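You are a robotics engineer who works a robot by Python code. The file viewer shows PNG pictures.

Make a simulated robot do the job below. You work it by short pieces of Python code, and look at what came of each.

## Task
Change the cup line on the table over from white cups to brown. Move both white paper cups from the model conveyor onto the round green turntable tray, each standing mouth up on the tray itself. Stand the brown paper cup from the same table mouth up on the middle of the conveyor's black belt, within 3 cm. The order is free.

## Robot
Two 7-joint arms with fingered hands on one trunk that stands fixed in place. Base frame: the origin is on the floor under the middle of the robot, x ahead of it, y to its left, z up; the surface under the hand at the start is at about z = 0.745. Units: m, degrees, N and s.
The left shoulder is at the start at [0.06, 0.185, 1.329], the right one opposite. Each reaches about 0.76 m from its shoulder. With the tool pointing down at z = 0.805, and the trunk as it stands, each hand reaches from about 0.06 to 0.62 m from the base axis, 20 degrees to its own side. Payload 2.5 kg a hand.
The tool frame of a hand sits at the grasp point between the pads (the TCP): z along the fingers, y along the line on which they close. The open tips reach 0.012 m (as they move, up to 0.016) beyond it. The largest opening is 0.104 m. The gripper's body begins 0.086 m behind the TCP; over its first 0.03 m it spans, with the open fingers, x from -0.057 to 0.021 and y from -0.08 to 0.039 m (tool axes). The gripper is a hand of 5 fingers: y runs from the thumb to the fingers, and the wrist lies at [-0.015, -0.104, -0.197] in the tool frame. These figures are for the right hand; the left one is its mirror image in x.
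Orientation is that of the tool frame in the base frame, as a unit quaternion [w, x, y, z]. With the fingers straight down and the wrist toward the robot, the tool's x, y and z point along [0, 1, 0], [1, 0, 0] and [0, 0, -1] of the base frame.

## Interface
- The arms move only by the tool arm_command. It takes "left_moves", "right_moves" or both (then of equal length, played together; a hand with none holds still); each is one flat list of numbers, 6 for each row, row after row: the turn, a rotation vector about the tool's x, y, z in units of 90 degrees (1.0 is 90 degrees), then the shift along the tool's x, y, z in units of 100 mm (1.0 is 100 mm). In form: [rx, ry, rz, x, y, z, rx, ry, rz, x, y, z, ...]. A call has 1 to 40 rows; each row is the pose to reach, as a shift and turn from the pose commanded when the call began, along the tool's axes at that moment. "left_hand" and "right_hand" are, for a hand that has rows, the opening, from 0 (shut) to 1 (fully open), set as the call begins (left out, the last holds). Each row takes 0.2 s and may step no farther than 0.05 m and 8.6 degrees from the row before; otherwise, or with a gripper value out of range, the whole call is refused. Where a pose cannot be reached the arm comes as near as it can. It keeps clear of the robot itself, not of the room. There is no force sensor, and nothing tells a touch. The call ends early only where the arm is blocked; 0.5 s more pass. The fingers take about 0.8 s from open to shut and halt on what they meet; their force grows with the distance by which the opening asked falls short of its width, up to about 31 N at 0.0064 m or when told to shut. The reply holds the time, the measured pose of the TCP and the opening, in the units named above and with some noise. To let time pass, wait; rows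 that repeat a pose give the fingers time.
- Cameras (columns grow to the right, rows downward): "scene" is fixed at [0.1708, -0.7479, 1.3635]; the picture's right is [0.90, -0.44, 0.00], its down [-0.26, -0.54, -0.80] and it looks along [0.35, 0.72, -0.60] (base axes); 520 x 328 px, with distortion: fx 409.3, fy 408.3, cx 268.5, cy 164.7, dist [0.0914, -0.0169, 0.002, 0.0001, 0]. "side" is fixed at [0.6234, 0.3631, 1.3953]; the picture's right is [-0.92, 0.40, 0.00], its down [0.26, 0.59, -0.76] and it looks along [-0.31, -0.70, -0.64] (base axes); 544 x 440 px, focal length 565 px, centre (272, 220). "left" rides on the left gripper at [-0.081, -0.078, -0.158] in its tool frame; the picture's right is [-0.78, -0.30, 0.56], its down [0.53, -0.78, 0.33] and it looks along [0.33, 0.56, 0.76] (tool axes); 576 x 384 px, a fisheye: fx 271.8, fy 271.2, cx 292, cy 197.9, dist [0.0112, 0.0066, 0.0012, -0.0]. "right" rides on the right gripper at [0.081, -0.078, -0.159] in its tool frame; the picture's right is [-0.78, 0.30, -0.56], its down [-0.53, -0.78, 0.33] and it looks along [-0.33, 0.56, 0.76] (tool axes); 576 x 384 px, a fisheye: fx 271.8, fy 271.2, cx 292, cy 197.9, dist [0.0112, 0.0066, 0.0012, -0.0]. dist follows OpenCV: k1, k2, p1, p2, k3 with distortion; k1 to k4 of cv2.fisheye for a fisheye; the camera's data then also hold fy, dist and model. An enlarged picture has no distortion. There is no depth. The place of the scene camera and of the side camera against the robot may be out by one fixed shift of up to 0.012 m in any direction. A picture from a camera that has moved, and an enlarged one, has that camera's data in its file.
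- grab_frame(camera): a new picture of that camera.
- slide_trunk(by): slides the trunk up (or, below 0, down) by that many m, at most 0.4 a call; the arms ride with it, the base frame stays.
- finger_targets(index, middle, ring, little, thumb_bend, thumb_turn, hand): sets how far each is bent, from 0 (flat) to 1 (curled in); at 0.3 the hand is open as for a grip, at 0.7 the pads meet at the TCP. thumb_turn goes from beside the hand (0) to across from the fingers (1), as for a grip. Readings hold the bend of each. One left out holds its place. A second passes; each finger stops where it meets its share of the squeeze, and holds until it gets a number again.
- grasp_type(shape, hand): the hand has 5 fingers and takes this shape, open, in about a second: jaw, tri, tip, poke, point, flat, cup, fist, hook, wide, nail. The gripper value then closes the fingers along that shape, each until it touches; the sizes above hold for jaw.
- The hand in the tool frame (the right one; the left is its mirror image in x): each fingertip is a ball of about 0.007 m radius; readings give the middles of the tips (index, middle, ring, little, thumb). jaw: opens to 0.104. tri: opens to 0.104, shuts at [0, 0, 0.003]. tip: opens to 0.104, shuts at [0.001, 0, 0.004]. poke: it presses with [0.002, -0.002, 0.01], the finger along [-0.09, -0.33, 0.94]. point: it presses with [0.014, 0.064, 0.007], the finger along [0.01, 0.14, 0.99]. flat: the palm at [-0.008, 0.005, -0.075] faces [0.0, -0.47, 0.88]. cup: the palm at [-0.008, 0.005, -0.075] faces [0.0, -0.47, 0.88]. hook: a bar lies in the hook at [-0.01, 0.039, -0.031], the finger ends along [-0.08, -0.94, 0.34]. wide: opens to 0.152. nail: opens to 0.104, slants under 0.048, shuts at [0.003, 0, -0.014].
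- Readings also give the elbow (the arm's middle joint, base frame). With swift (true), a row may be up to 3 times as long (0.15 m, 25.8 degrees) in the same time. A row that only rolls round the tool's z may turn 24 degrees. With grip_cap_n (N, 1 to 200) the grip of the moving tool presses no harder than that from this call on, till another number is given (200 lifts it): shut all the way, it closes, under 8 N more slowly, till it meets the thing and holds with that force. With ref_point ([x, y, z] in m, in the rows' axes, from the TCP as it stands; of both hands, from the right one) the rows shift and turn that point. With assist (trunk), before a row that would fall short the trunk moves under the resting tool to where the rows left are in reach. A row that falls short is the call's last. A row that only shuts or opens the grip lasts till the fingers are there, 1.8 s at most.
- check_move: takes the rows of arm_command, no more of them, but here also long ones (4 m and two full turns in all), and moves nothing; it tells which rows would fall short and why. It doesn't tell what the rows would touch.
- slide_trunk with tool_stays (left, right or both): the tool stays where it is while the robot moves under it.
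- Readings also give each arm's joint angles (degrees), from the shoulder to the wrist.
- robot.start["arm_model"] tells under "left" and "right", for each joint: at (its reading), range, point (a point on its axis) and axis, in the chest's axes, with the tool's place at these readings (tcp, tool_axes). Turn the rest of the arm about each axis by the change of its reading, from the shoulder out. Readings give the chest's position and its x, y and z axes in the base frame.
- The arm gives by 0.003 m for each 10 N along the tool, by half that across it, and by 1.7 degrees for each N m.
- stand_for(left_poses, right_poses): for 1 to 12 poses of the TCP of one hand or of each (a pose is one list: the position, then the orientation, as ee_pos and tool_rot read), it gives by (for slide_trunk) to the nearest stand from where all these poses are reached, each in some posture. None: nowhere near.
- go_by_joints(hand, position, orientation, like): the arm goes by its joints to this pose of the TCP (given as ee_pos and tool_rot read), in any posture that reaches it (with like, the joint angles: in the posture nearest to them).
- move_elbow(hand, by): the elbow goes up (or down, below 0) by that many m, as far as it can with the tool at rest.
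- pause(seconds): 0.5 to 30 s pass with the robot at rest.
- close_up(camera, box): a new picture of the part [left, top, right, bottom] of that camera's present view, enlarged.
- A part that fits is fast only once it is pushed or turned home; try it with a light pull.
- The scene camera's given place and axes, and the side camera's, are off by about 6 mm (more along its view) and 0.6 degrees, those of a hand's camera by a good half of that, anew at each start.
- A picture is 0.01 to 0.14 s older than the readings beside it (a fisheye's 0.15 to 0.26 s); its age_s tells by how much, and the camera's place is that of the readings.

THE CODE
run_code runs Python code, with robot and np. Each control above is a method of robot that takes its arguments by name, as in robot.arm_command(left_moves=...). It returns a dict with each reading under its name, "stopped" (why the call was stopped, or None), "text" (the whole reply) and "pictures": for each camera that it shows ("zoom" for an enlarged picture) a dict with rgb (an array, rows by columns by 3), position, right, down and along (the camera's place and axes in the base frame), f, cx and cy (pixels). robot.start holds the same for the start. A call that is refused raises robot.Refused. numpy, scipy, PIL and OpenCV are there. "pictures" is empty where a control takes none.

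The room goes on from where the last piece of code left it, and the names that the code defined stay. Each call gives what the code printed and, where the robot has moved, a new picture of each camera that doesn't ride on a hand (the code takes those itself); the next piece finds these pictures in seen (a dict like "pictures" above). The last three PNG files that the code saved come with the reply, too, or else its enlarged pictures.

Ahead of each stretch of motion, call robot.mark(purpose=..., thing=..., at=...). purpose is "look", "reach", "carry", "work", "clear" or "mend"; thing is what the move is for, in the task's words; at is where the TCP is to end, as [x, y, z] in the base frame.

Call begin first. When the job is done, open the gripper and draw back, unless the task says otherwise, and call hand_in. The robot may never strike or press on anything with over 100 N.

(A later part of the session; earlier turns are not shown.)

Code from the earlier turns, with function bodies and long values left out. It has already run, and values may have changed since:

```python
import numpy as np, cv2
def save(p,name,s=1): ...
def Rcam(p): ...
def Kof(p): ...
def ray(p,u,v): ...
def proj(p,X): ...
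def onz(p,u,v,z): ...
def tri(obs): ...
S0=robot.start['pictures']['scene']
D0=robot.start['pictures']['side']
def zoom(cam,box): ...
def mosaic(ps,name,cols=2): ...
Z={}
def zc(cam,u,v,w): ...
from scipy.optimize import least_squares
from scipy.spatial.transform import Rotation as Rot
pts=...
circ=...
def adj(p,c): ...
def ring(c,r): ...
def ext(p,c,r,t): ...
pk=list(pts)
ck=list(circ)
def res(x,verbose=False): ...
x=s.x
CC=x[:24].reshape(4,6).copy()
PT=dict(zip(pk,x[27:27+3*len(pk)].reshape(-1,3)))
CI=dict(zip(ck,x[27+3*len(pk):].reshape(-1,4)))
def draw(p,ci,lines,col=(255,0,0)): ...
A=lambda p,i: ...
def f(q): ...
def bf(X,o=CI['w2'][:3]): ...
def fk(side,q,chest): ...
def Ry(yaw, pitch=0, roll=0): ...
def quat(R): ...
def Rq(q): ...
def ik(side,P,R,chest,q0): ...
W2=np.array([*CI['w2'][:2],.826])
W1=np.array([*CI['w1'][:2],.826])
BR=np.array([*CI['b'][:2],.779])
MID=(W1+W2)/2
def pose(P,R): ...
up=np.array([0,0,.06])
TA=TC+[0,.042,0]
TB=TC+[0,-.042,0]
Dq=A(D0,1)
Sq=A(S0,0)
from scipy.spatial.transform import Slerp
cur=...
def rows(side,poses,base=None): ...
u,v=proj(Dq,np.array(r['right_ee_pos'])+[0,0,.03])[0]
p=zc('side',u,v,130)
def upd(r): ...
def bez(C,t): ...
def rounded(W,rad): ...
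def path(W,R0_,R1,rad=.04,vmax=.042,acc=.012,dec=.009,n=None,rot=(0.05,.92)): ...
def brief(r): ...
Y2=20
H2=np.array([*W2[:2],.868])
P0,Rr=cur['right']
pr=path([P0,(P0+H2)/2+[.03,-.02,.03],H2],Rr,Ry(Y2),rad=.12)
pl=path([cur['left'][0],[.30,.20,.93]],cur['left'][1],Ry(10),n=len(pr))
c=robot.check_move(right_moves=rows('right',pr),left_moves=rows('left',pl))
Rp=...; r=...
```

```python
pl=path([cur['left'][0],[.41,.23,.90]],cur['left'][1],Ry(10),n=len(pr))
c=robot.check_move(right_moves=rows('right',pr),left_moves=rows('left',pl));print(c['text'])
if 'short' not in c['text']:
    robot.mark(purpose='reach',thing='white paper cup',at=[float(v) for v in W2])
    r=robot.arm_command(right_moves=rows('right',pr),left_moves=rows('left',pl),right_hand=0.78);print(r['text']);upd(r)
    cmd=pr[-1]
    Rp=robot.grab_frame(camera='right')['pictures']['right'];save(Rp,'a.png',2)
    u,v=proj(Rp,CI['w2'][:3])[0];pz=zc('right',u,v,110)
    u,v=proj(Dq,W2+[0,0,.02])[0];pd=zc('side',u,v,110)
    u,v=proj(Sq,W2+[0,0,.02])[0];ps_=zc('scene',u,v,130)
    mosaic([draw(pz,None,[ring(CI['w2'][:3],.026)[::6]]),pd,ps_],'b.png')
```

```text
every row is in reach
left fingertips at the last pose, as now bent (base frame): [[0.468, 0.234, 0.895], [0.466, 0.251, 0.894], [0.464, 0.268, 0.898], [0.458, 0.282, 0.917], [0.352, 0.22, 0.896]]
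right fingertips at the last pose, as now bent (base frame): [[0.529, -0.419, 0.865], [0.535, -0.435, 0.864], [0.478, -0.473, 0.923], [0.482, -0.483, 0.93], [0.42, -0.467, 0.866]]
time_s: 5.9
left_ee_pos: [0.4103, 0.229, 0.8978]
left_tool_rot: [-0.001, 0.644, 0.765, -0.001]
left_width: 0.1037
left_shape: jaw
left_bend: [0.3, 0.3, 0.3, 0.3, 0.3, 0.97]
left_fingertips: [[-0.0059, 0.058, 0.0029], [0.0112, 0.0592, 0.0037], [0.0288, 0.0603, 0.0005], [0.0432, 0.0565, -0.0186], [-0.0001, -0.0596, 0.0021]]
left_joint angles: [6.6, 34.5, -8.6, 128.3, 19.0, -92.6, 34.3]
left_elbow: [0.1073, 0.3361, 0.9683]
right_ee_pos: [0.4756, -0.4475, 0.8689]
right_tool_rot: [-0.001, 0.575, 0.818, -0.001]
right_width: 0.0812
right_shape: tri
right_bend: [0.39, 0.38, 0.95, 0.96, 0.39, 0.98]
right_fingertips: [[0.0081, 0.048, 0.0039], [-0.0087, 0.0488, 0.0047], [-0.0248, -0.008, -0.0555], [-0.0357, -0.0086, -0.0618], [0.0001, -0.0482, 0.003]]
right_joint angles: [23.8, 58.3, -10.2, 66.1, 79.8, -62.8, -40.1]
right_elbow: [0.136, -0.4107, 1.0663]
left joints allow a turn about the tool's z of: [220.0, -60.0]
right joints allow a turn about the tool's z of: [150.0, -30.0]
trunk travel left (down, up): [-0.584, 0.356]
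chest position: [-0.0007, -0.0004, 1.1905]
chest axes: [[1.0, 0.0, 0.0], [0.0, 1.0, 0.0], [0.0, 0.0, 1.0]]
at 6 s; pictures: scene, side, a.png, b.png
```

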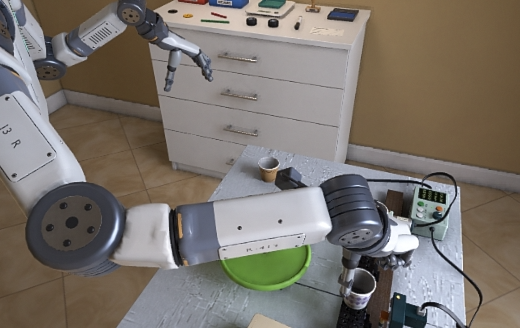

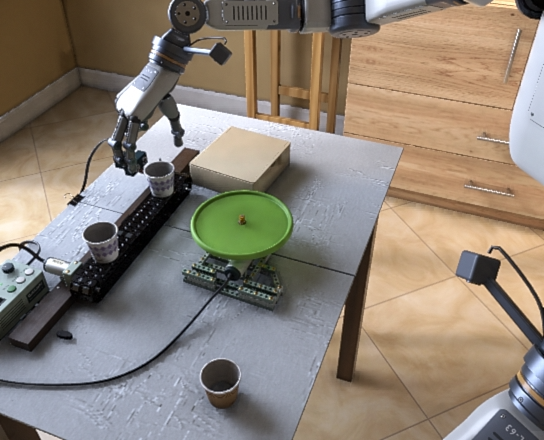

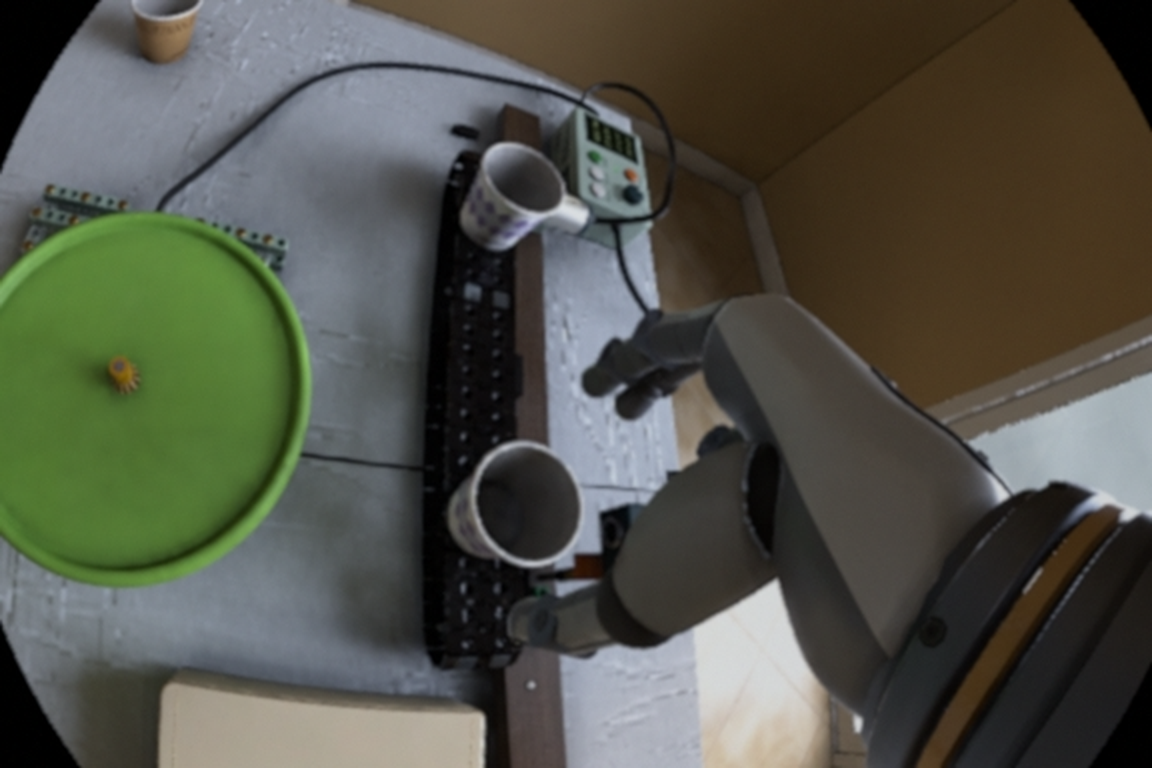

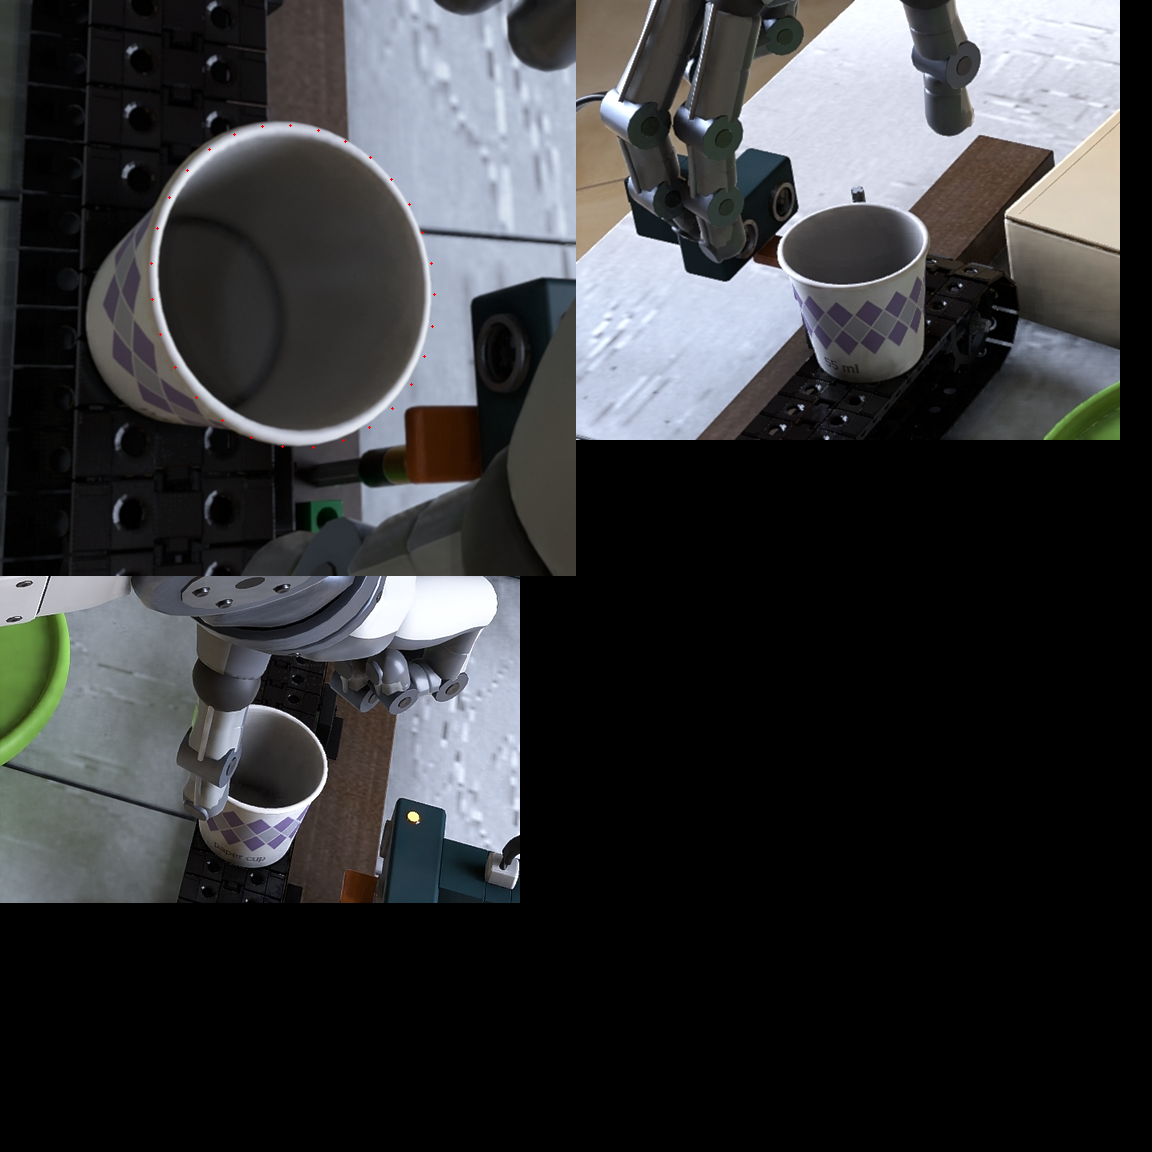

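```python
def fitrim(p,o,c0,r=.026):
    s=least_squares(lambda c:ext(p,c,r,.001)-o,c0);return s.x,s.fun.round(1)
Rtool0=Rq(robot.start['right_tool_rot'])
def hadj(p,r):
    M=Rq(r['right_tool_rot'])@Rtool0.T;return adj(p,np.r_[M@CC[3,:3],M@CC[3,3:]])
print(fitrim(pz,[150,431,121,446],CI['w2'][:3]),fitrim(hadj(pz,r),[150,431,121,446],CI['w2'][:3]),CI['w2'])
def tips(r): return np.array(r['right_ee_pos'])+np.array(r['right_fingertips'])@Rq(r['right_tool_rot']).T
def drawtips(p,r,im=None):
    im=np.ascontiguousarray(np.asarray(p['rgb']).astype(np.uint8)).copy() if im is None else im
    for X in tips(r)[[0,1,4]]:
        u,v=proj(p,X)[0];d=(X-p['position'])@p['along']
        cv2.circle(im,(int(round(u)),int(round(v))),int(round(.007*p['f']/d)),(255,0,0),1)
    return im
u,v=proj(Rp,r['right_ee_pos'])[0];pz2=zc('right',u,v,260)
mosaic([drawtips(A(pd,1),r),drawtips(A(ps_,0),r),drawtips(pz2,r),drawtips(hadj(pz2,r),r)],'a.png')
X,e=tri([(A(pd,1),210,36),(A(ps_,0),366,125)]);print('ring DIP',Rq(r['right_tool_rot']).T@(X-r['right_ee_pos']),e)
```

```text
(array([ 0.4772, -0.4452,  0.8353]), array([-1.7,  1.9,  1.6, -1.5])) (array([ 0.4773, -0.4439,  0.8335]), array([-1.8,  2.1,  1.8, -1.6])) [ 0.4769 -0.4456  0.8359  0.0259]
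ring DIP [-0.0334 -0.0029 -0.0335] [0.0021, 0.0021]
at 6 s; pictures: a.png
```

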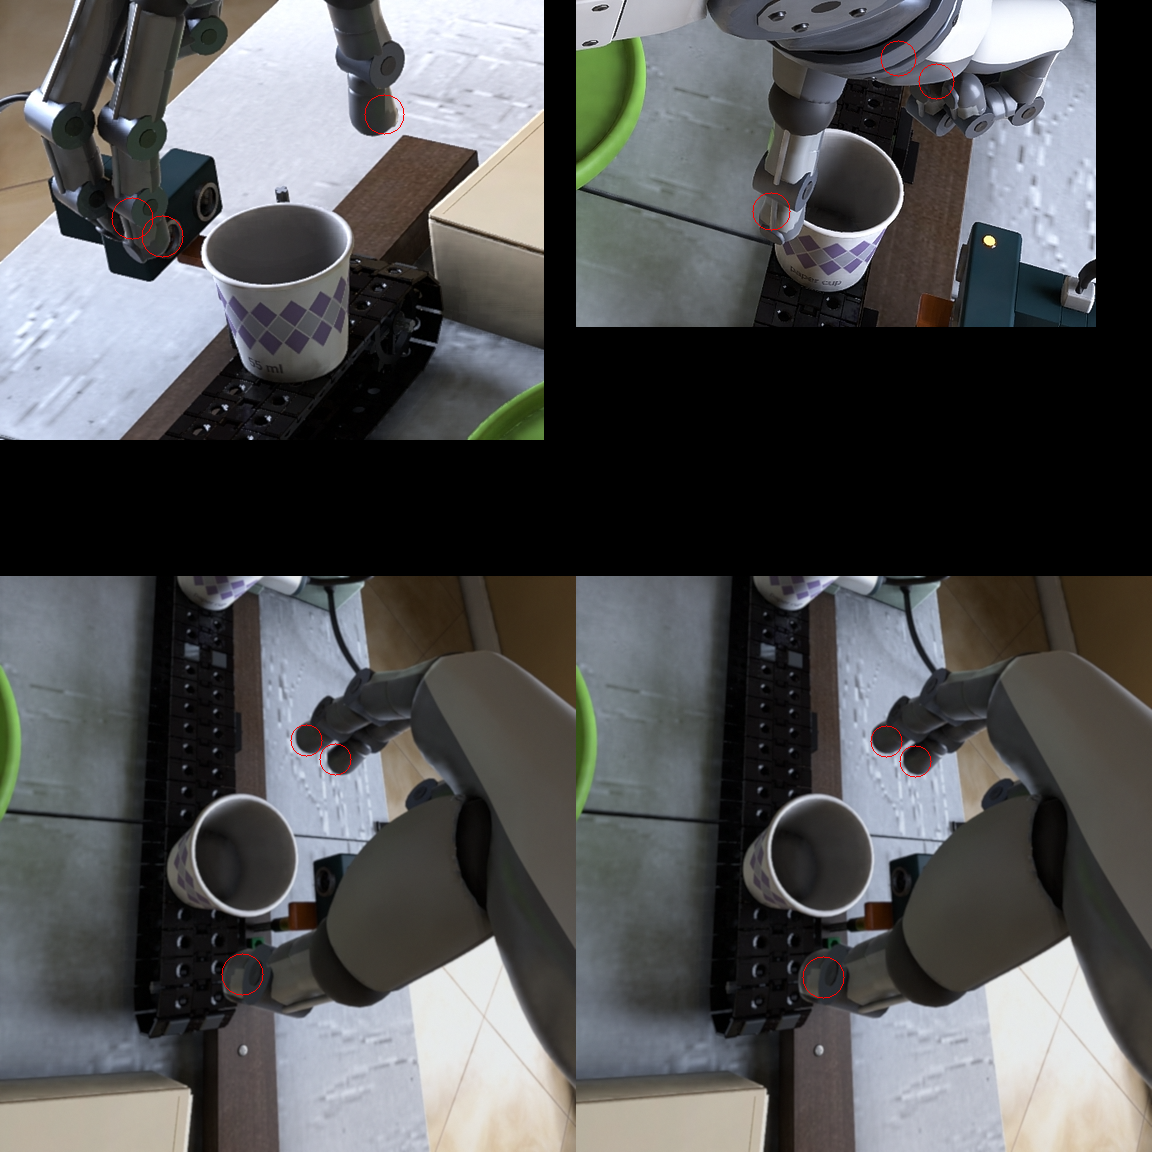

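```python
r2=r
def zat(cam,pc,X,w):
    u,v=proj(pc,X)[0];return zc(cam,u,v,w)
T=tips(r2)
Z['h']=[zat('right',Rp,PT['knob'],50),zat('right',Rp,(PT['gin']+PT['gout'])/2,50),zat('right',Rp,PT['gled'],50),zat('right',Rp,CI['w1'][:3],80)]
mosaic(Z['h'],'a.png')
Z['f']=[zat('side',Dq,T[0],50),zat('side',Dq,T[4],50),zat('scene',Sq,T[4],50),zat('right',Rp,(T[0]+T[1])/2,60)]
mosaic([drawtips(A(Z['f'][0],1),r2),drawtips(A(Z['f'][1],1),r2),drawtips(A(Z['f'][2],0),r2),drawtips(hadj(Z['f'][3],r2),r2)],'b.png')
mosaic([pz,zat('right',Rp,T[4],70),zat('right',Rp,PT['tb1'],60),zat('right',Rp,CI['b'][:3]-[0,0,.02],60)],'c.png')
```

```text
at 6 s; pictures: a.png, b.png, c.png
```

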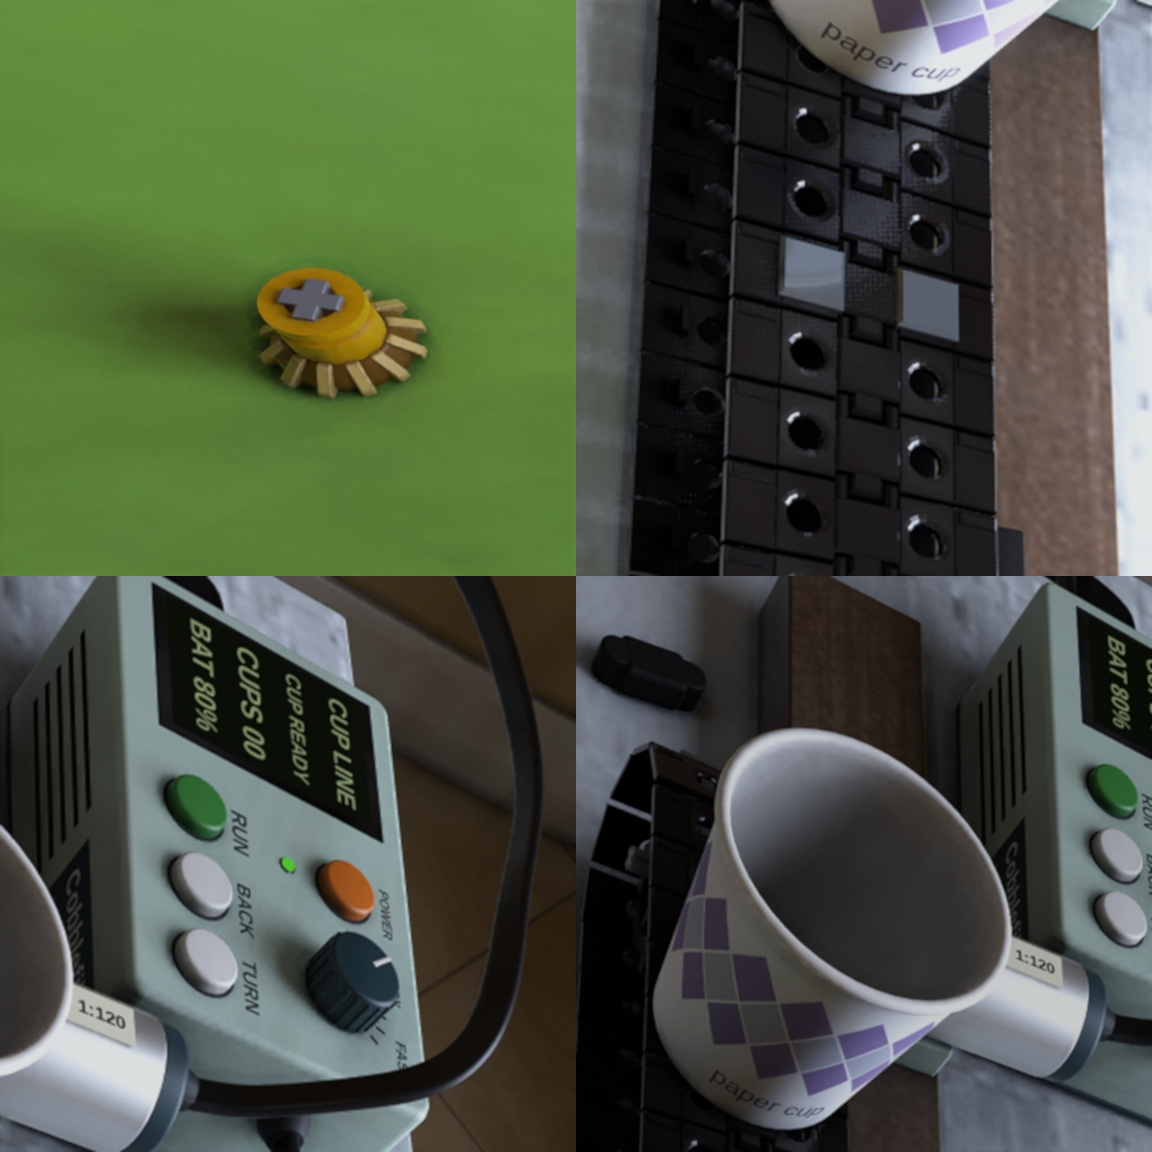

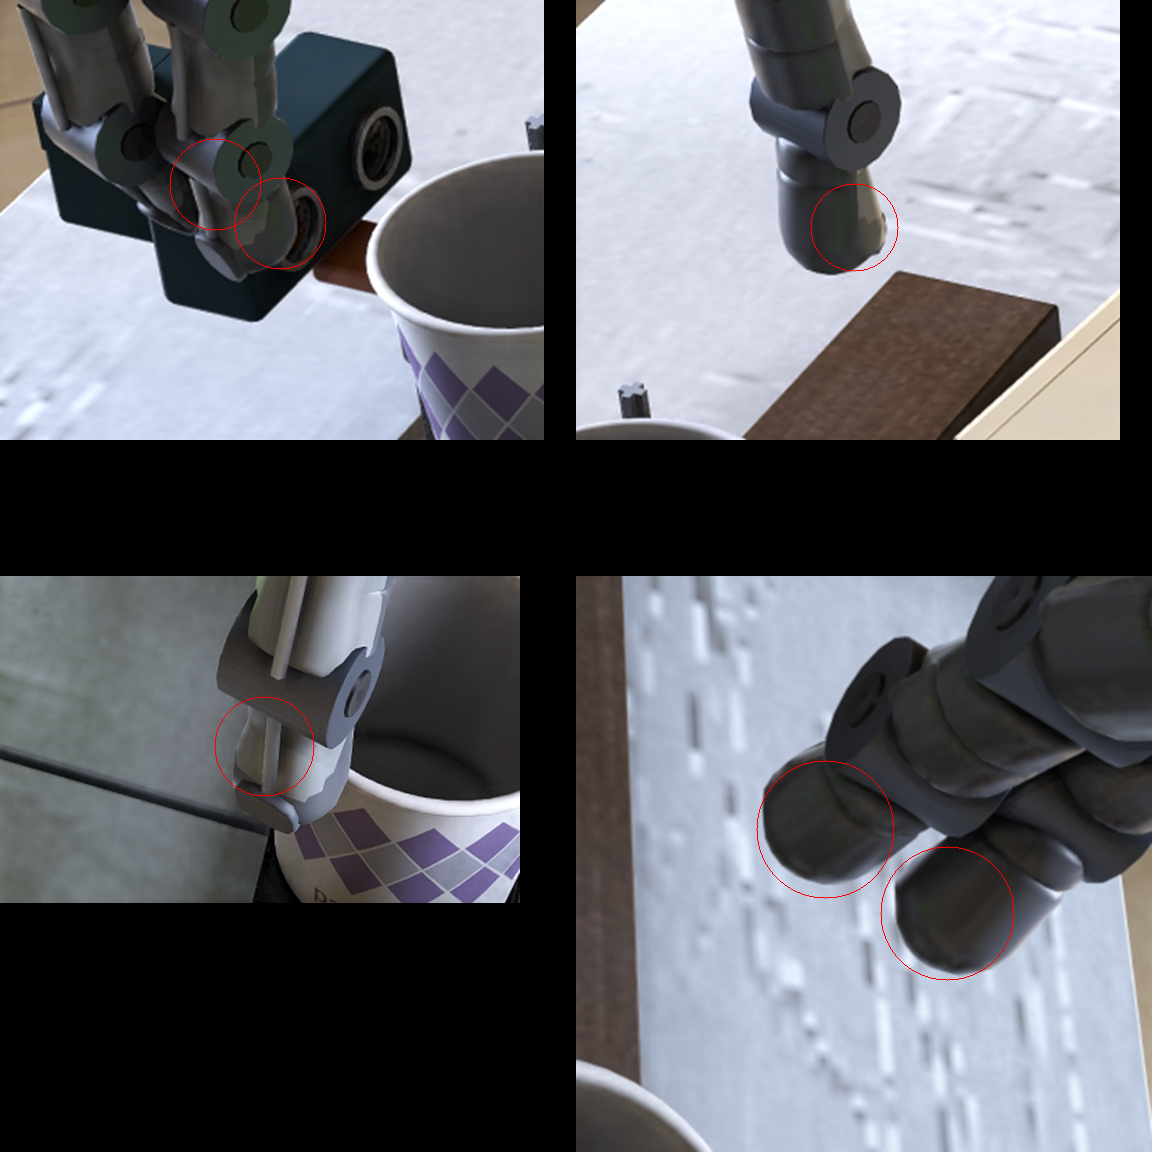

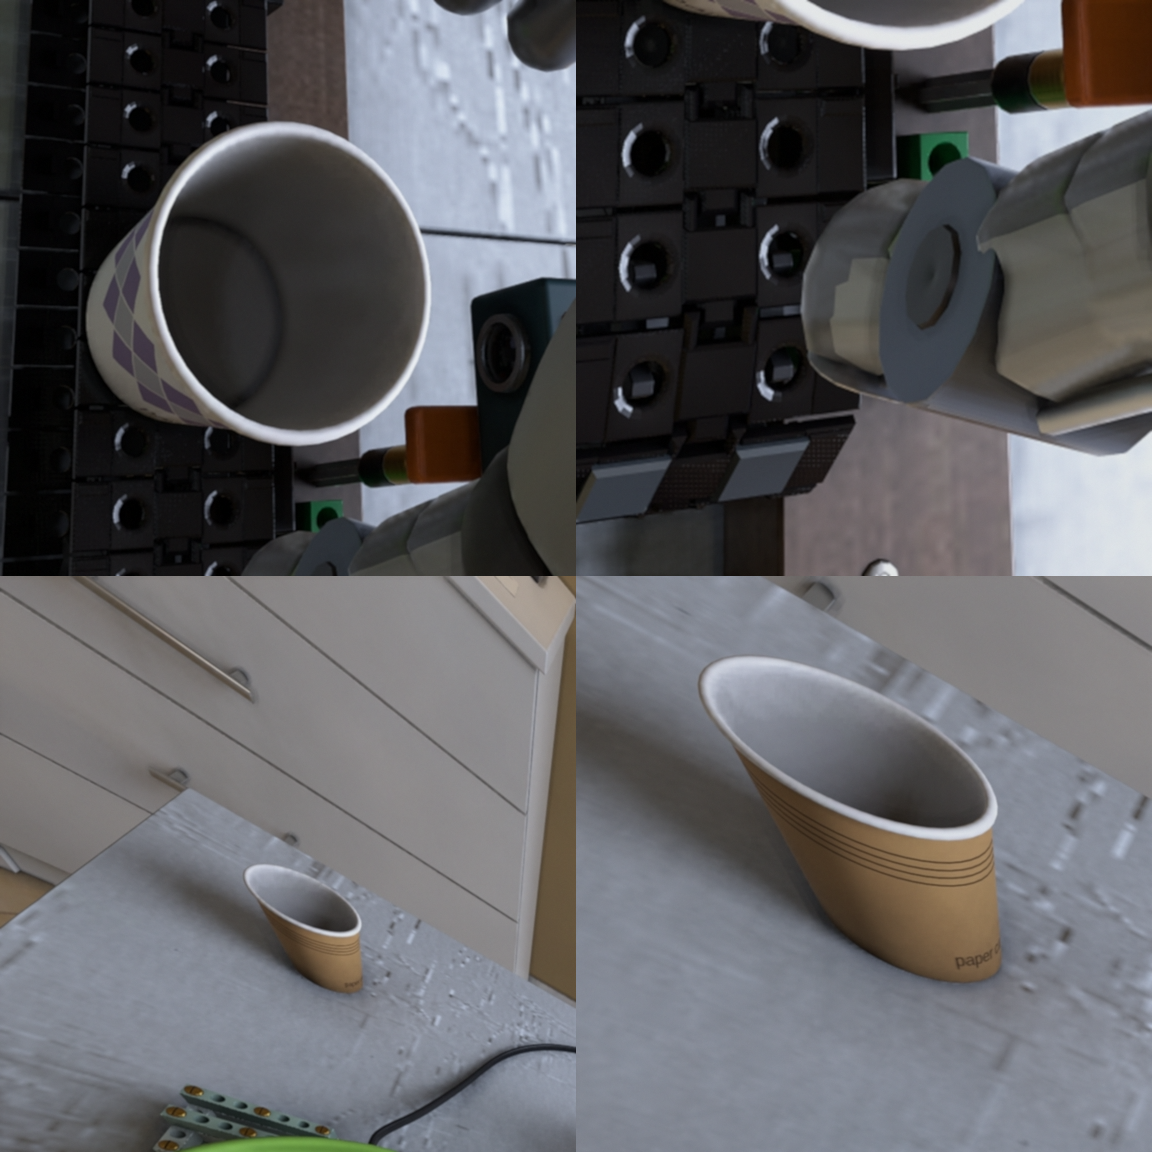

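```python
# camera index 4 = right hand camera at the hover pose (same mount error as index 3, plus a small pose error)
pts['knob'].append((4,Z['h'][0],311,299))
pts['gin'].append((4,Z['h'][1],238,273));pts['gout'].append((4,Z['h'][1],355,305))
pts['gled'].append((4,Z['h'][2],288,288))
circ['w1'].append((4,Z['h'][3],138,434,153,438));circ['w2'].append((4,pz,150,431,121,446))
tipobs=[(1,Z['f'][0],0,255,226),(1,Z['f'][1],4,254,226),(0,Z['f'][2],4,288,201),(4,Z['f'][3],0,249,246),(4,Z['f'][3],1,379,336)]
M4=Rq(r2['right_tool_rot'])@Rtool0.T;T2=tips(r2);tcp2=np.array(r2['right_ee_pos'])
def unpack(x):
    C=np.zeros((5,6));C[:4]=x[:24].reshape(4,6);C[:2,:3]+=x[24:27];e=x[-6:]
    C[4]=np.r_[M4@C[3,:3]+e[:3]+np.cross(e[3:],Rp['position']-tcp2),M4@C[3,3:]+e[3:]]
    return C,x[27:27+3*len(pk)].reshape(-1,3),x[27+3*len(pk):-6].reshape(-1,4),e
def res2(x,verbose=False):
    C=x[:24].reshape(4,6);r=list(C[:2,:3].ravel()/.004)+list(C[2:,:3].ravel()/.0025)+list(C[:2,3:].ravel()/np.radians(.4))+list(C[2:,3:].ravel()/np.radians(.25))+list(x[24:27]/.005)
    C,P,Q,e=unpack(x);r+=list(e[:3]/.0007)+list(e[3:]/np.radians(.12))
    for k,X in zip(pk,P):
        for ci,p,u,v in pts[k]:
            d=proj(adj(p,C[ci]),X)[0]-[u,v];r+=list(d/(3 if ci==4 else 1.5))
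            if verbose and ci==4: print(k,ci,d.round(1))
    for k,q in zip(ck,Q):
        for ci,p,*o in circ[k]:
            d=ext(adj(p,C[ci]),q[:3],q[3],.005 if k=='tray' else .001)-o;r+=list(d/(3 if k=='tray' or ci==4 else 2))
            if verbose and k!='tray': print(k,ci,d.round(1))
    for ci,p,i,u,v in tipobs:
        d=proj(adj(p,C[ci]),T2[i]+e[:3])[0]-[u,v];r+=list(d/6)
        if verbose: print('tip',ci,i,d.round(1))
    return np.array(r)
s=least_squares(res2,np.r_[x,np.zeros(6)],x_scale=.01);x2=s.x;res2(x2,True)
C2,P_,Q_,e=unpack(x2);print(C2[:,:3],np.degrees(C2[:,3:]),e)
PT2=dict(zip(pk,P_));CI2=dict(zip(ck,Q_))
for k,v in {**PT2,**CI2}.items(): print(k,v,v-{**PT,**CI}[k])
```

```text
knob 4 [-1.   0.2]
gin 4 [-0.1  0.4]
gout 4 [ 0.8 -2.3]
gled 4 [-1.4  1.1]
b 0 [-0.8 -0.  -0.7 -0.2]
b 1 [-0.1 -0.2 -0.   0.1]
b 2 [-0.1 -0.1  0.5 -0.6]
b 3 [-0.1  0.4  0.7  0.4]
w1 0 [ 0.3 -1.1 -0.5  0.3]
w1 1 [ 1.9 -0.3 -1.6  2.7]
w1 2 [ 0.8 -0.4 -1.2 -0.7]
w1 3 [-2.1  0.1  0.7 -1. ]
w1 4 [ 2.1  1.6 -0.6  0.8]
w2 0 [ 0.8 -1.   0.1  0.1]
w2 1 [ 0.9 -2.7 -1.8  1.9]
w2 2 [0.6 2.  0.  0.8]
w2 4 [-3.3  2.3  0.7 -1.6]
tip 1 0 [1.2 0.2]
tip 1 4 [3.  3.2]
tip 0 4 [  2.6 -10. ]
tip 4 0 [5.3 6.8]
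tip 4 1 [-3.7 -0.1]
[[-0.0016 -0.0007  0.0013]
 [-0.0035 -0.0059 -0.0071]
 [-0.0022  0.0005  0.0022]
 [ 0.      0.0011  0.0002]
 [-0.0003  0.0006  0.0005]] [[ 0.3194 -0.4566  0.4064]
 [-0.177   0.0213 -0.3844]
 [-0.1338  0.1461  0.0622]
 [ 0.3526  0.2159  0.0194]
 [ 0.3077  0.3306 -0.0488]] [-0.0001 -0.0005  0.0003  0.0008  0.0002 -0.0012]
knob [ 0.3822 -0.2957  0.816 ] [-0.0022  0.0019  0.0023]
s1 [ 0.6553 -0.3035  0.7957] [-0.004   0.0022  0.0024]
s2 [ 0.6408 -0.3177  0.7959] [-0.0039  0.0023  0.0024]
gin [ 0.5544 -0.3507  0.7925] [-0.0034  0.0025  0.0025]
gout [ 0.5665 -0.3627  0.793 ] [-0.0035  0.0023  0.0021]
led [ 0.5121 -0.4882  0.8348] [-0.0031  0.0032  0.0023]
gled [ 0.7482 -0.3242  0.7882] [-0.0047  0.0024  0.0025]
ax1 [ 0.622  -0.2739  0.7711] [-0.0037  0.002   0.0027]
ax2 [ 0.424  -0.4668  0.7725] [-0.0028  0.003   0.0024]
tb1 [ 0.3938 -0.1547  0.7705] [-0.0024  0.0014  0.0027]
b [ 0.5106 -0.0459  0.7909  0.0259] [-0.003   0.0009  0.0027 -0.0001]
w1 [ 0.5965 -0.3205  0.8377  0.0257] [-0.0038  0.0023  0.0022 -0.0002]
w2 [ 0.474  -0.4428  0.8382  0.0256] [-0.0029  0.0028  0.0024 -0.0003]
tray [ 0.382  -0.296   0.8013  0.0823] [-0.0024  0.0021  0.0025 -0.0005]
at 6 s; pictures: none, as the robot has not moved
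```

```python
CC=C2[:4].copy();CI=CI2;PT=PT2;Dq=A(D0,1);Sq=A(S0,0)
W2=np.array([*CI['w2'][:2],CI['w2'][2]-.011]);W1=np.array([*CI['w1'][:2],CI['w1'][2]-.011]);BR=np.array([*CI['b'][:2],CI['b'][2]-.011])
def go(p,**k):
    global r
    r=robot.arm_command(right_moves=rows('right',p),**k);upd(r)
    if r['stopped']: print('STOPPED',r['stopped'],r['text'])
    return r
def grip(val,**k):
    global r
    r=robot.arm_command(right_moves=[0.]*6,right_hand=val,**k);upd(r);return r
def views(X,name='a.png',lines=None):
    global Rp,vz
    Rp=robot.grab_frame(camera='right')['pictures']['right']
    vz=[zat('right',Rp,X,130),zat('side',Dq,X,92),zat('scene',Sq,X,100)]
    qs=[hadj(vz[0],r),A(vz[1],1),A(vz[2],0)]
    mosaic([draw(q,None,lines or []) for q in qs]+[Rp],name);return qs
robot.mark(purpose='reach',thing='white paper cup',at=[float(v) for v in W2])
P0,Rr=cur['right']
go(path([P0,[*W2[:2],.85],W2],Rr,Ry(Y2),rad=.015,acc=.009,dec=.006));brief(r)
assert not r['stopped'] and np.linalg.norm(cur['right'][0]-W2)<.003
grip(0.0,grip_cap_n=3);brief(r)
qs=views(W2-[0,0,.005],lines=[ring(CI['w2'][:3],.026)[::6]])
```

```text
stopped None
time_s 7.3
right_ee_pos [0.4743, -0.4423, 0.8259]
right_tool_rot [-0.001, 0.575, 0.818, -0.001]
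right_width 0.0812
right_bend [0.39, 0.38, 0.95, 0.96, 0.39, 0.98]
right_fingertips [[0.0081, 0.048, 0.0039], [-0.0087, 0.0488, 0.0047], [-0.0248, -0.008, -0.0555], [-0.0357, -0.0086, -0.0618], [0.0001, -0.0482, 0.003]]
right_joint angles [22.0, 54.3, -10.8, 62.0, 79.0, -58.3, -44.2]
right_elbow [0.1377, -0.4005, 1.0495]
chest position [-0.0007, -0.0004, 1.1905]
stopped None
time_s 9.6
right_ee_pos [0.4745, -0.4423, 0.8262]
right_tool_rot [0.0, 0.575, 0.818, -0.001]
right_width 0.0371
right_bend [0.56, 0.56, 0.98, 0.99, 0.55, 1.0]
right_fingertips [[0.0087, 0.0248, 0.0045], [-0.0092, 0.025, 0.0043], [-0.0258, -0.0067, -0.0594], [-0.0358, -0.0083, -0.0657], [0.0004, -0.0292, 0.0024]]
right_joint angles [22.0, 54.3, -10.8, 62.1, 79.0, -58.3, -44.1]
right_elbow [0.1377, -0.4005, 1.0495]
chest position [-0.0007, -0.0004, 1.1905]
at 10 s; pictures: scene, side, a.png
```

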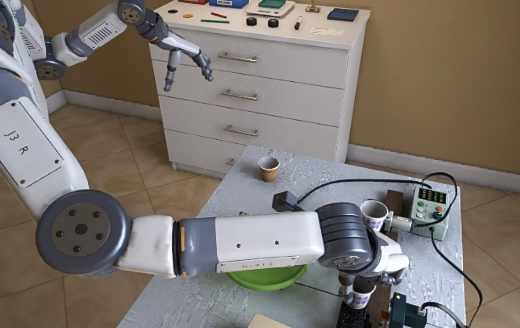

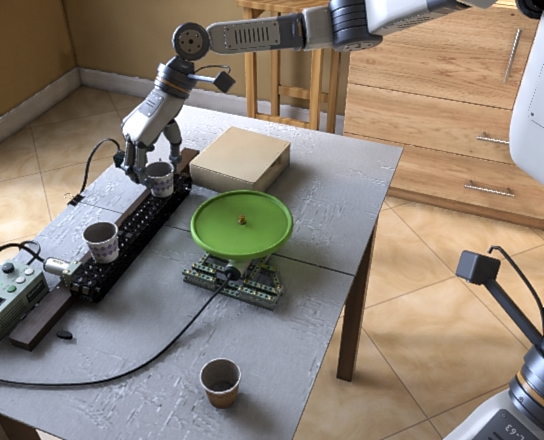

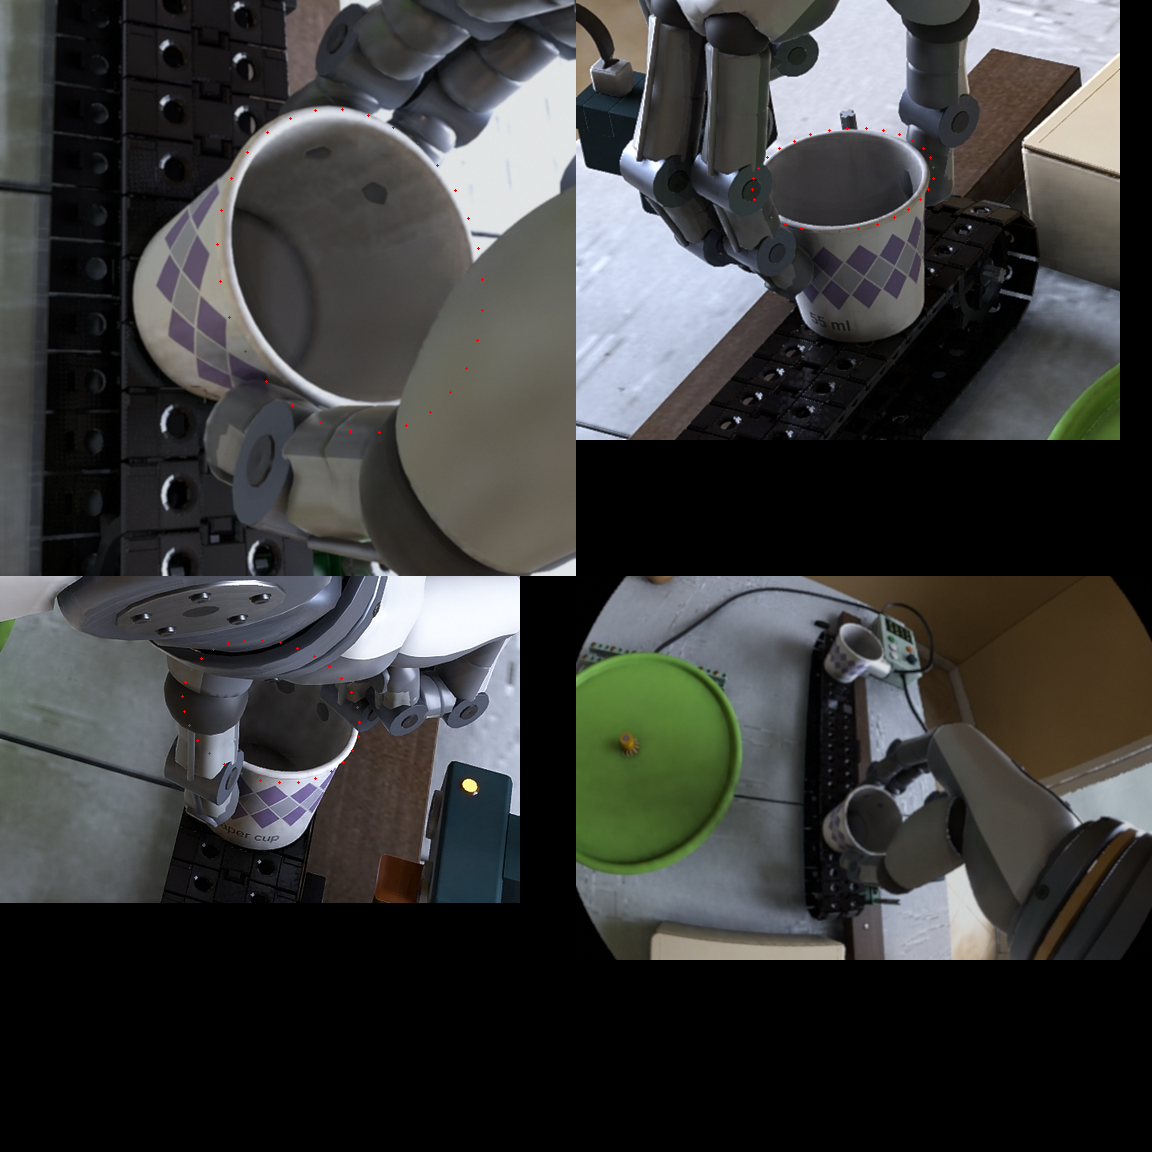

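```python
zg=cur['right'][0][2]
TCn=CI['tray'][:2];YT=10
xh=np.array([-np.sin(np.radians(YT)),np.cos(np.radians(YT))])
TA=np.array([*(TCn-.041*xh),zg+.0095]);TB=np.array([*(TCn+.041*xh),zg+.0095])
P0,Rr=cur['right']
p=path([P0,[*P0[:2],.876],[*TA[:2],.876],TA],Rr,Ry(YT),rad=[.028,.026],acc=.009,dec=.005,vmax=.035,rot=(.15,.8))
for a in p: print(a[0])
c=robot.check_move(right_moves=rows('right',p));assert 'short' not in c['text'],c['text']
robot.mark(purpose='carry',thing='white paper cup',at=[float(v) for v in TA])
go(p);brief(r)
qs=views(TA-[0,0,.01],lines=[ring([*TA[:2],.8015],.0185)[::6],ring([*TA[:2],.847],.0257)[::6]])
```

```text
[ 0.4745 -0.4423  0.8305]
[ 0.4745 -0.4423  0.8425]
[ 0.4724 -0.4397  0.8616]
[ 0.4579 -0.4217  0.8748]
[ 0.4379 -0.3969  0.876 ]
[ 0.4202 -0.3749  0.876 ]
[ 0.4051 -0.3562  0.876 ]
[ 0.3938 -0.3422  0.8695]
[ 0.3897 -0.3371  0.8559]
[ 0.3891 -0.3364  0.8449]
[ 0.3891 -0.3364  0.8381]
[ 0.3891 -0.3364  0.8357]
stopped None
time_s 12.5
right_ee_pos [0.3897, -0.3364, 0.8351]
right_tool_rot [-0.001, 0.64, 0.769, 0.002]
right_width 0.0373
right_bend [0.58, 0.58, 0.98, 0.99, 0.55, 1.0]
right_fingertips [[0.0088, 0.0235, 0.003], [-0.0084, 0.0234, 0.0024], [-0.0252, -0.0065, -0.0598], [-0.0358, -0.0069, -0.0659], [0.0007, -0.0269, 0.0033]]
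right_joint angles [-19.9, 61.9, 5.4, 110.7, 55.2, -48.0, 7.2]
right_elbow [0.0353, -0.4227, 1.0685]
chest position [-0.0007, -0.0004, 1.1905]
at 12 s; pictures: scene, side, a.png
```

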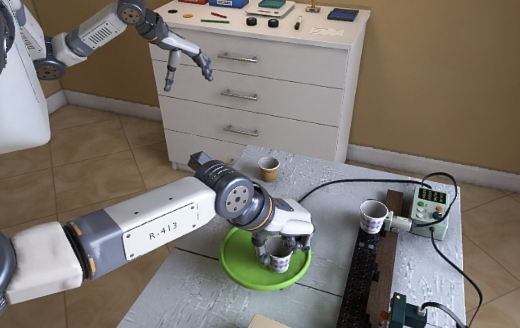

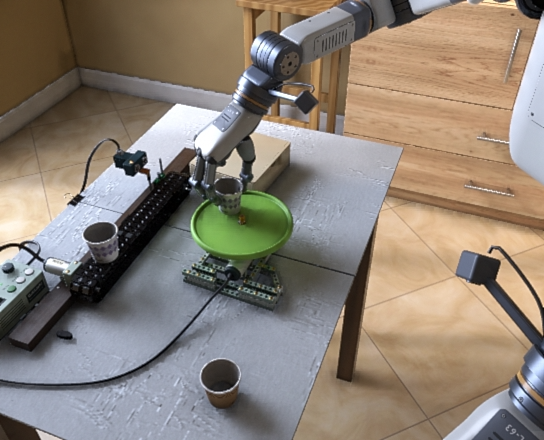

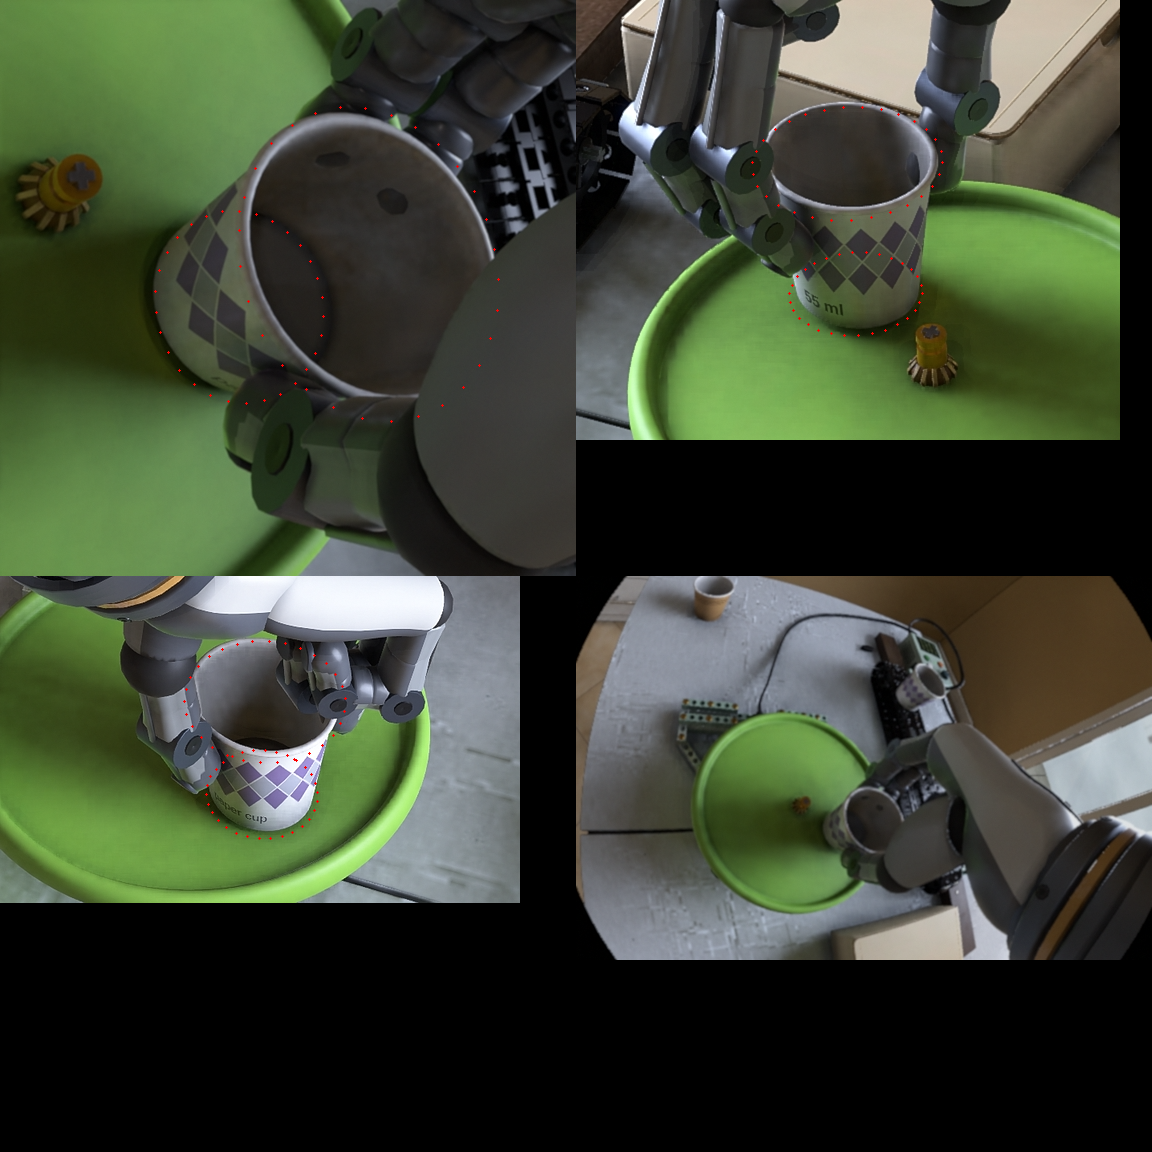

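```python
P0,Rr=cur['right']
go([(P0-[0,0,.0022],Rr)]);print(r['right_ee_pos'],r['right_width'],r['right_fingertips'])
robot.mark(purpose='clear',thing='white paper cup',at=[float(TA[0]),float(TA[1]),.875])
grip(0.75);brief(r)
qs=views(TA-[0,0,.01],lines=[ring([*TA[:2],.8015],.0185)[::6],ring([*TA[:2],.847],.0257)[::6]])
```

```text
[0.3903, -0.3372, 0.8341] 0.0373 [[0.0088, 0.0235, 0.003], [-0.0084, 0.0234, 0.0024], [-0.0252, -0.0065, -0.0598], [-0.0358, -0.0069, -0.0659], [0.0007, -0.0269, 0.0033]]
stopped None
time_s 14.2
right_ee_pos [0.3902, -0.3371, 0.8339]
right_tool_rot [-0.001, 0.64, 0.769, 0.002]
right_width 0.0755
right_bend [0.4, 0.4, 0.95, 0.97, 0.41, 0.99]
right_fingertips [[0.0089, 0.0464, 0.0039], [-0.0092, 0.047, 0.0048], [-0.0244, -0.0076, -0.0563], [-0.037, -0.008, -0.0619], [0.0008, -0.0468, 0.0032]]
right_joint angles [-19.7, 61.7, 5.0, 110.4, 55.0, -47.8, 7.0]
right_elbow [0.0357, -0.4258, 1.0642]
chest position [-0.0007, -0.0004, 1.1905]
at 14 s; pictures: scene, side, a.png
```

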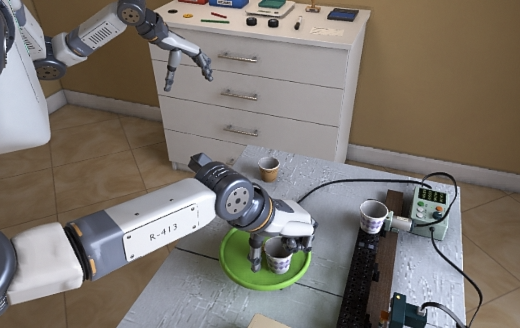

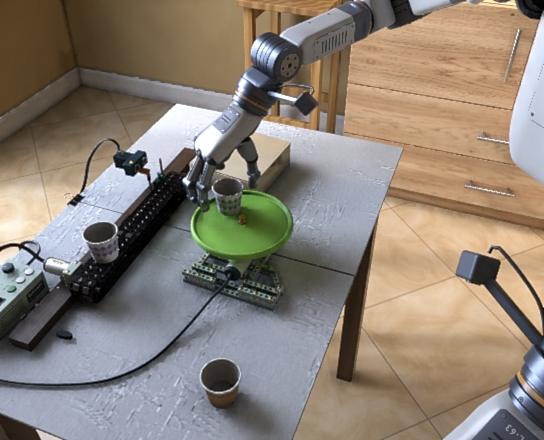

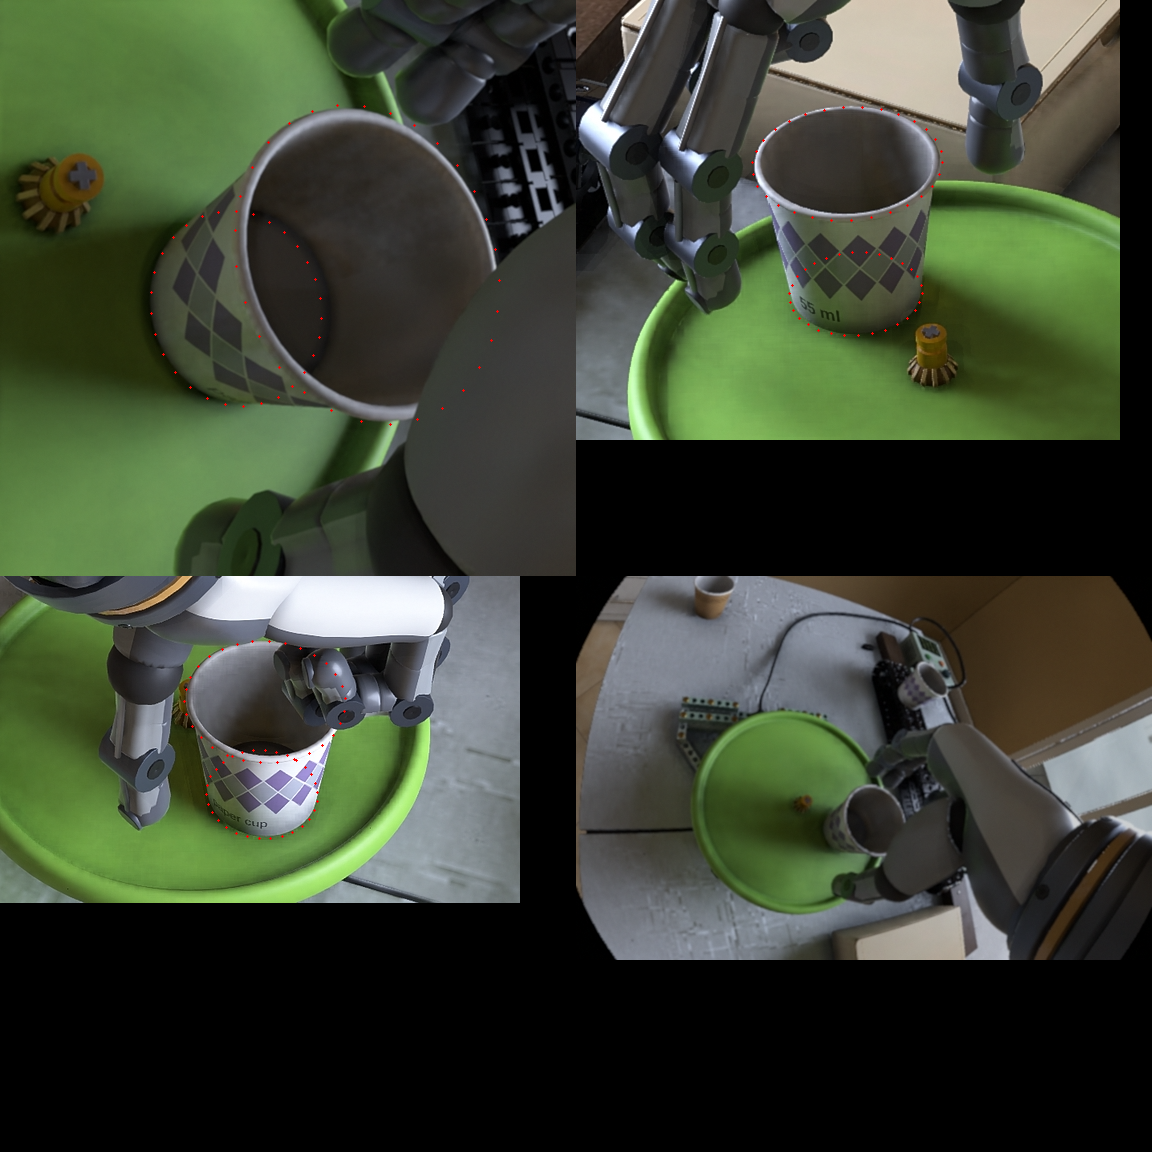

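```python
P0,Rr=cur['right']
p=path([P0,[*P0[:2],.888],[*W1[:2],.882],W1],Rr,Ry(10),rad=[.024,.028],acc=.011,dec=.007,vmax=.04)
for a in p: print(a[0])
c=robot.check_move(right_moves=rows('right',p));assert 'short' not in c['text'],c['text']
robot.mark(purpose='reach',thing='second white paper cup',at=[float(v) for v in W1])
go(p);brief(r);print(W1)
qs=views(W1-[0,0,.005],lines=[ring(CI['w1'][:3],.0257)[::6]])
```

```text
[ 0.3902 -0.3371  0.8398]
[ 0.3902 -0.3371  0.8566]
[ 0.3985 -0.3364  0.8813]
[ 0.4349 -0.3335  0.8867]
[ 0.4744 -0.3303  0.8856]
[ 0.5139 -0.3272  0.8844]
[ 0.5516 -0.3241  0.8833]
[ 0.5822 -0.3217  0.879 ]
[ 0.5947 -0.3207  0.8588]
[ 0.5964 -0.3205  0.8414]
[ 0.5965 -0.3205  0.8306]
[ 0.5965 -0.3205  0.8267]
stopped None
time_s 17.1
right_ee_pos [0.5957, -0.3202, 0.8275]
right_tool_rot [0.0, 0.644, 0.765, 0.001]
right_width 0.0757
right_bend [0.4, 0.4, 0.95, 0.96, 0.41, 0.99]
right_fingertips [[0.0089, 0.0464, 0.0039], [-0.0092, 0.047, 0.0048], [-0.0236, -0.0073, -0.0556], [-0.037, -0.008, -0.0619], [0.0008, -0.0468, 0.0032]]
right_joint angles [45.5, 33.7, -27.1, 51.4, 51.7, -53.5, -15.9]
right_elbow [0.2351, -0.3263, 1.0401]
chest position [-0.0001, 0.0001, 1.1887]
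[ 0.5965 -0.3205  0.8267]
at 17 s; pictures: scene, side, a.png
```

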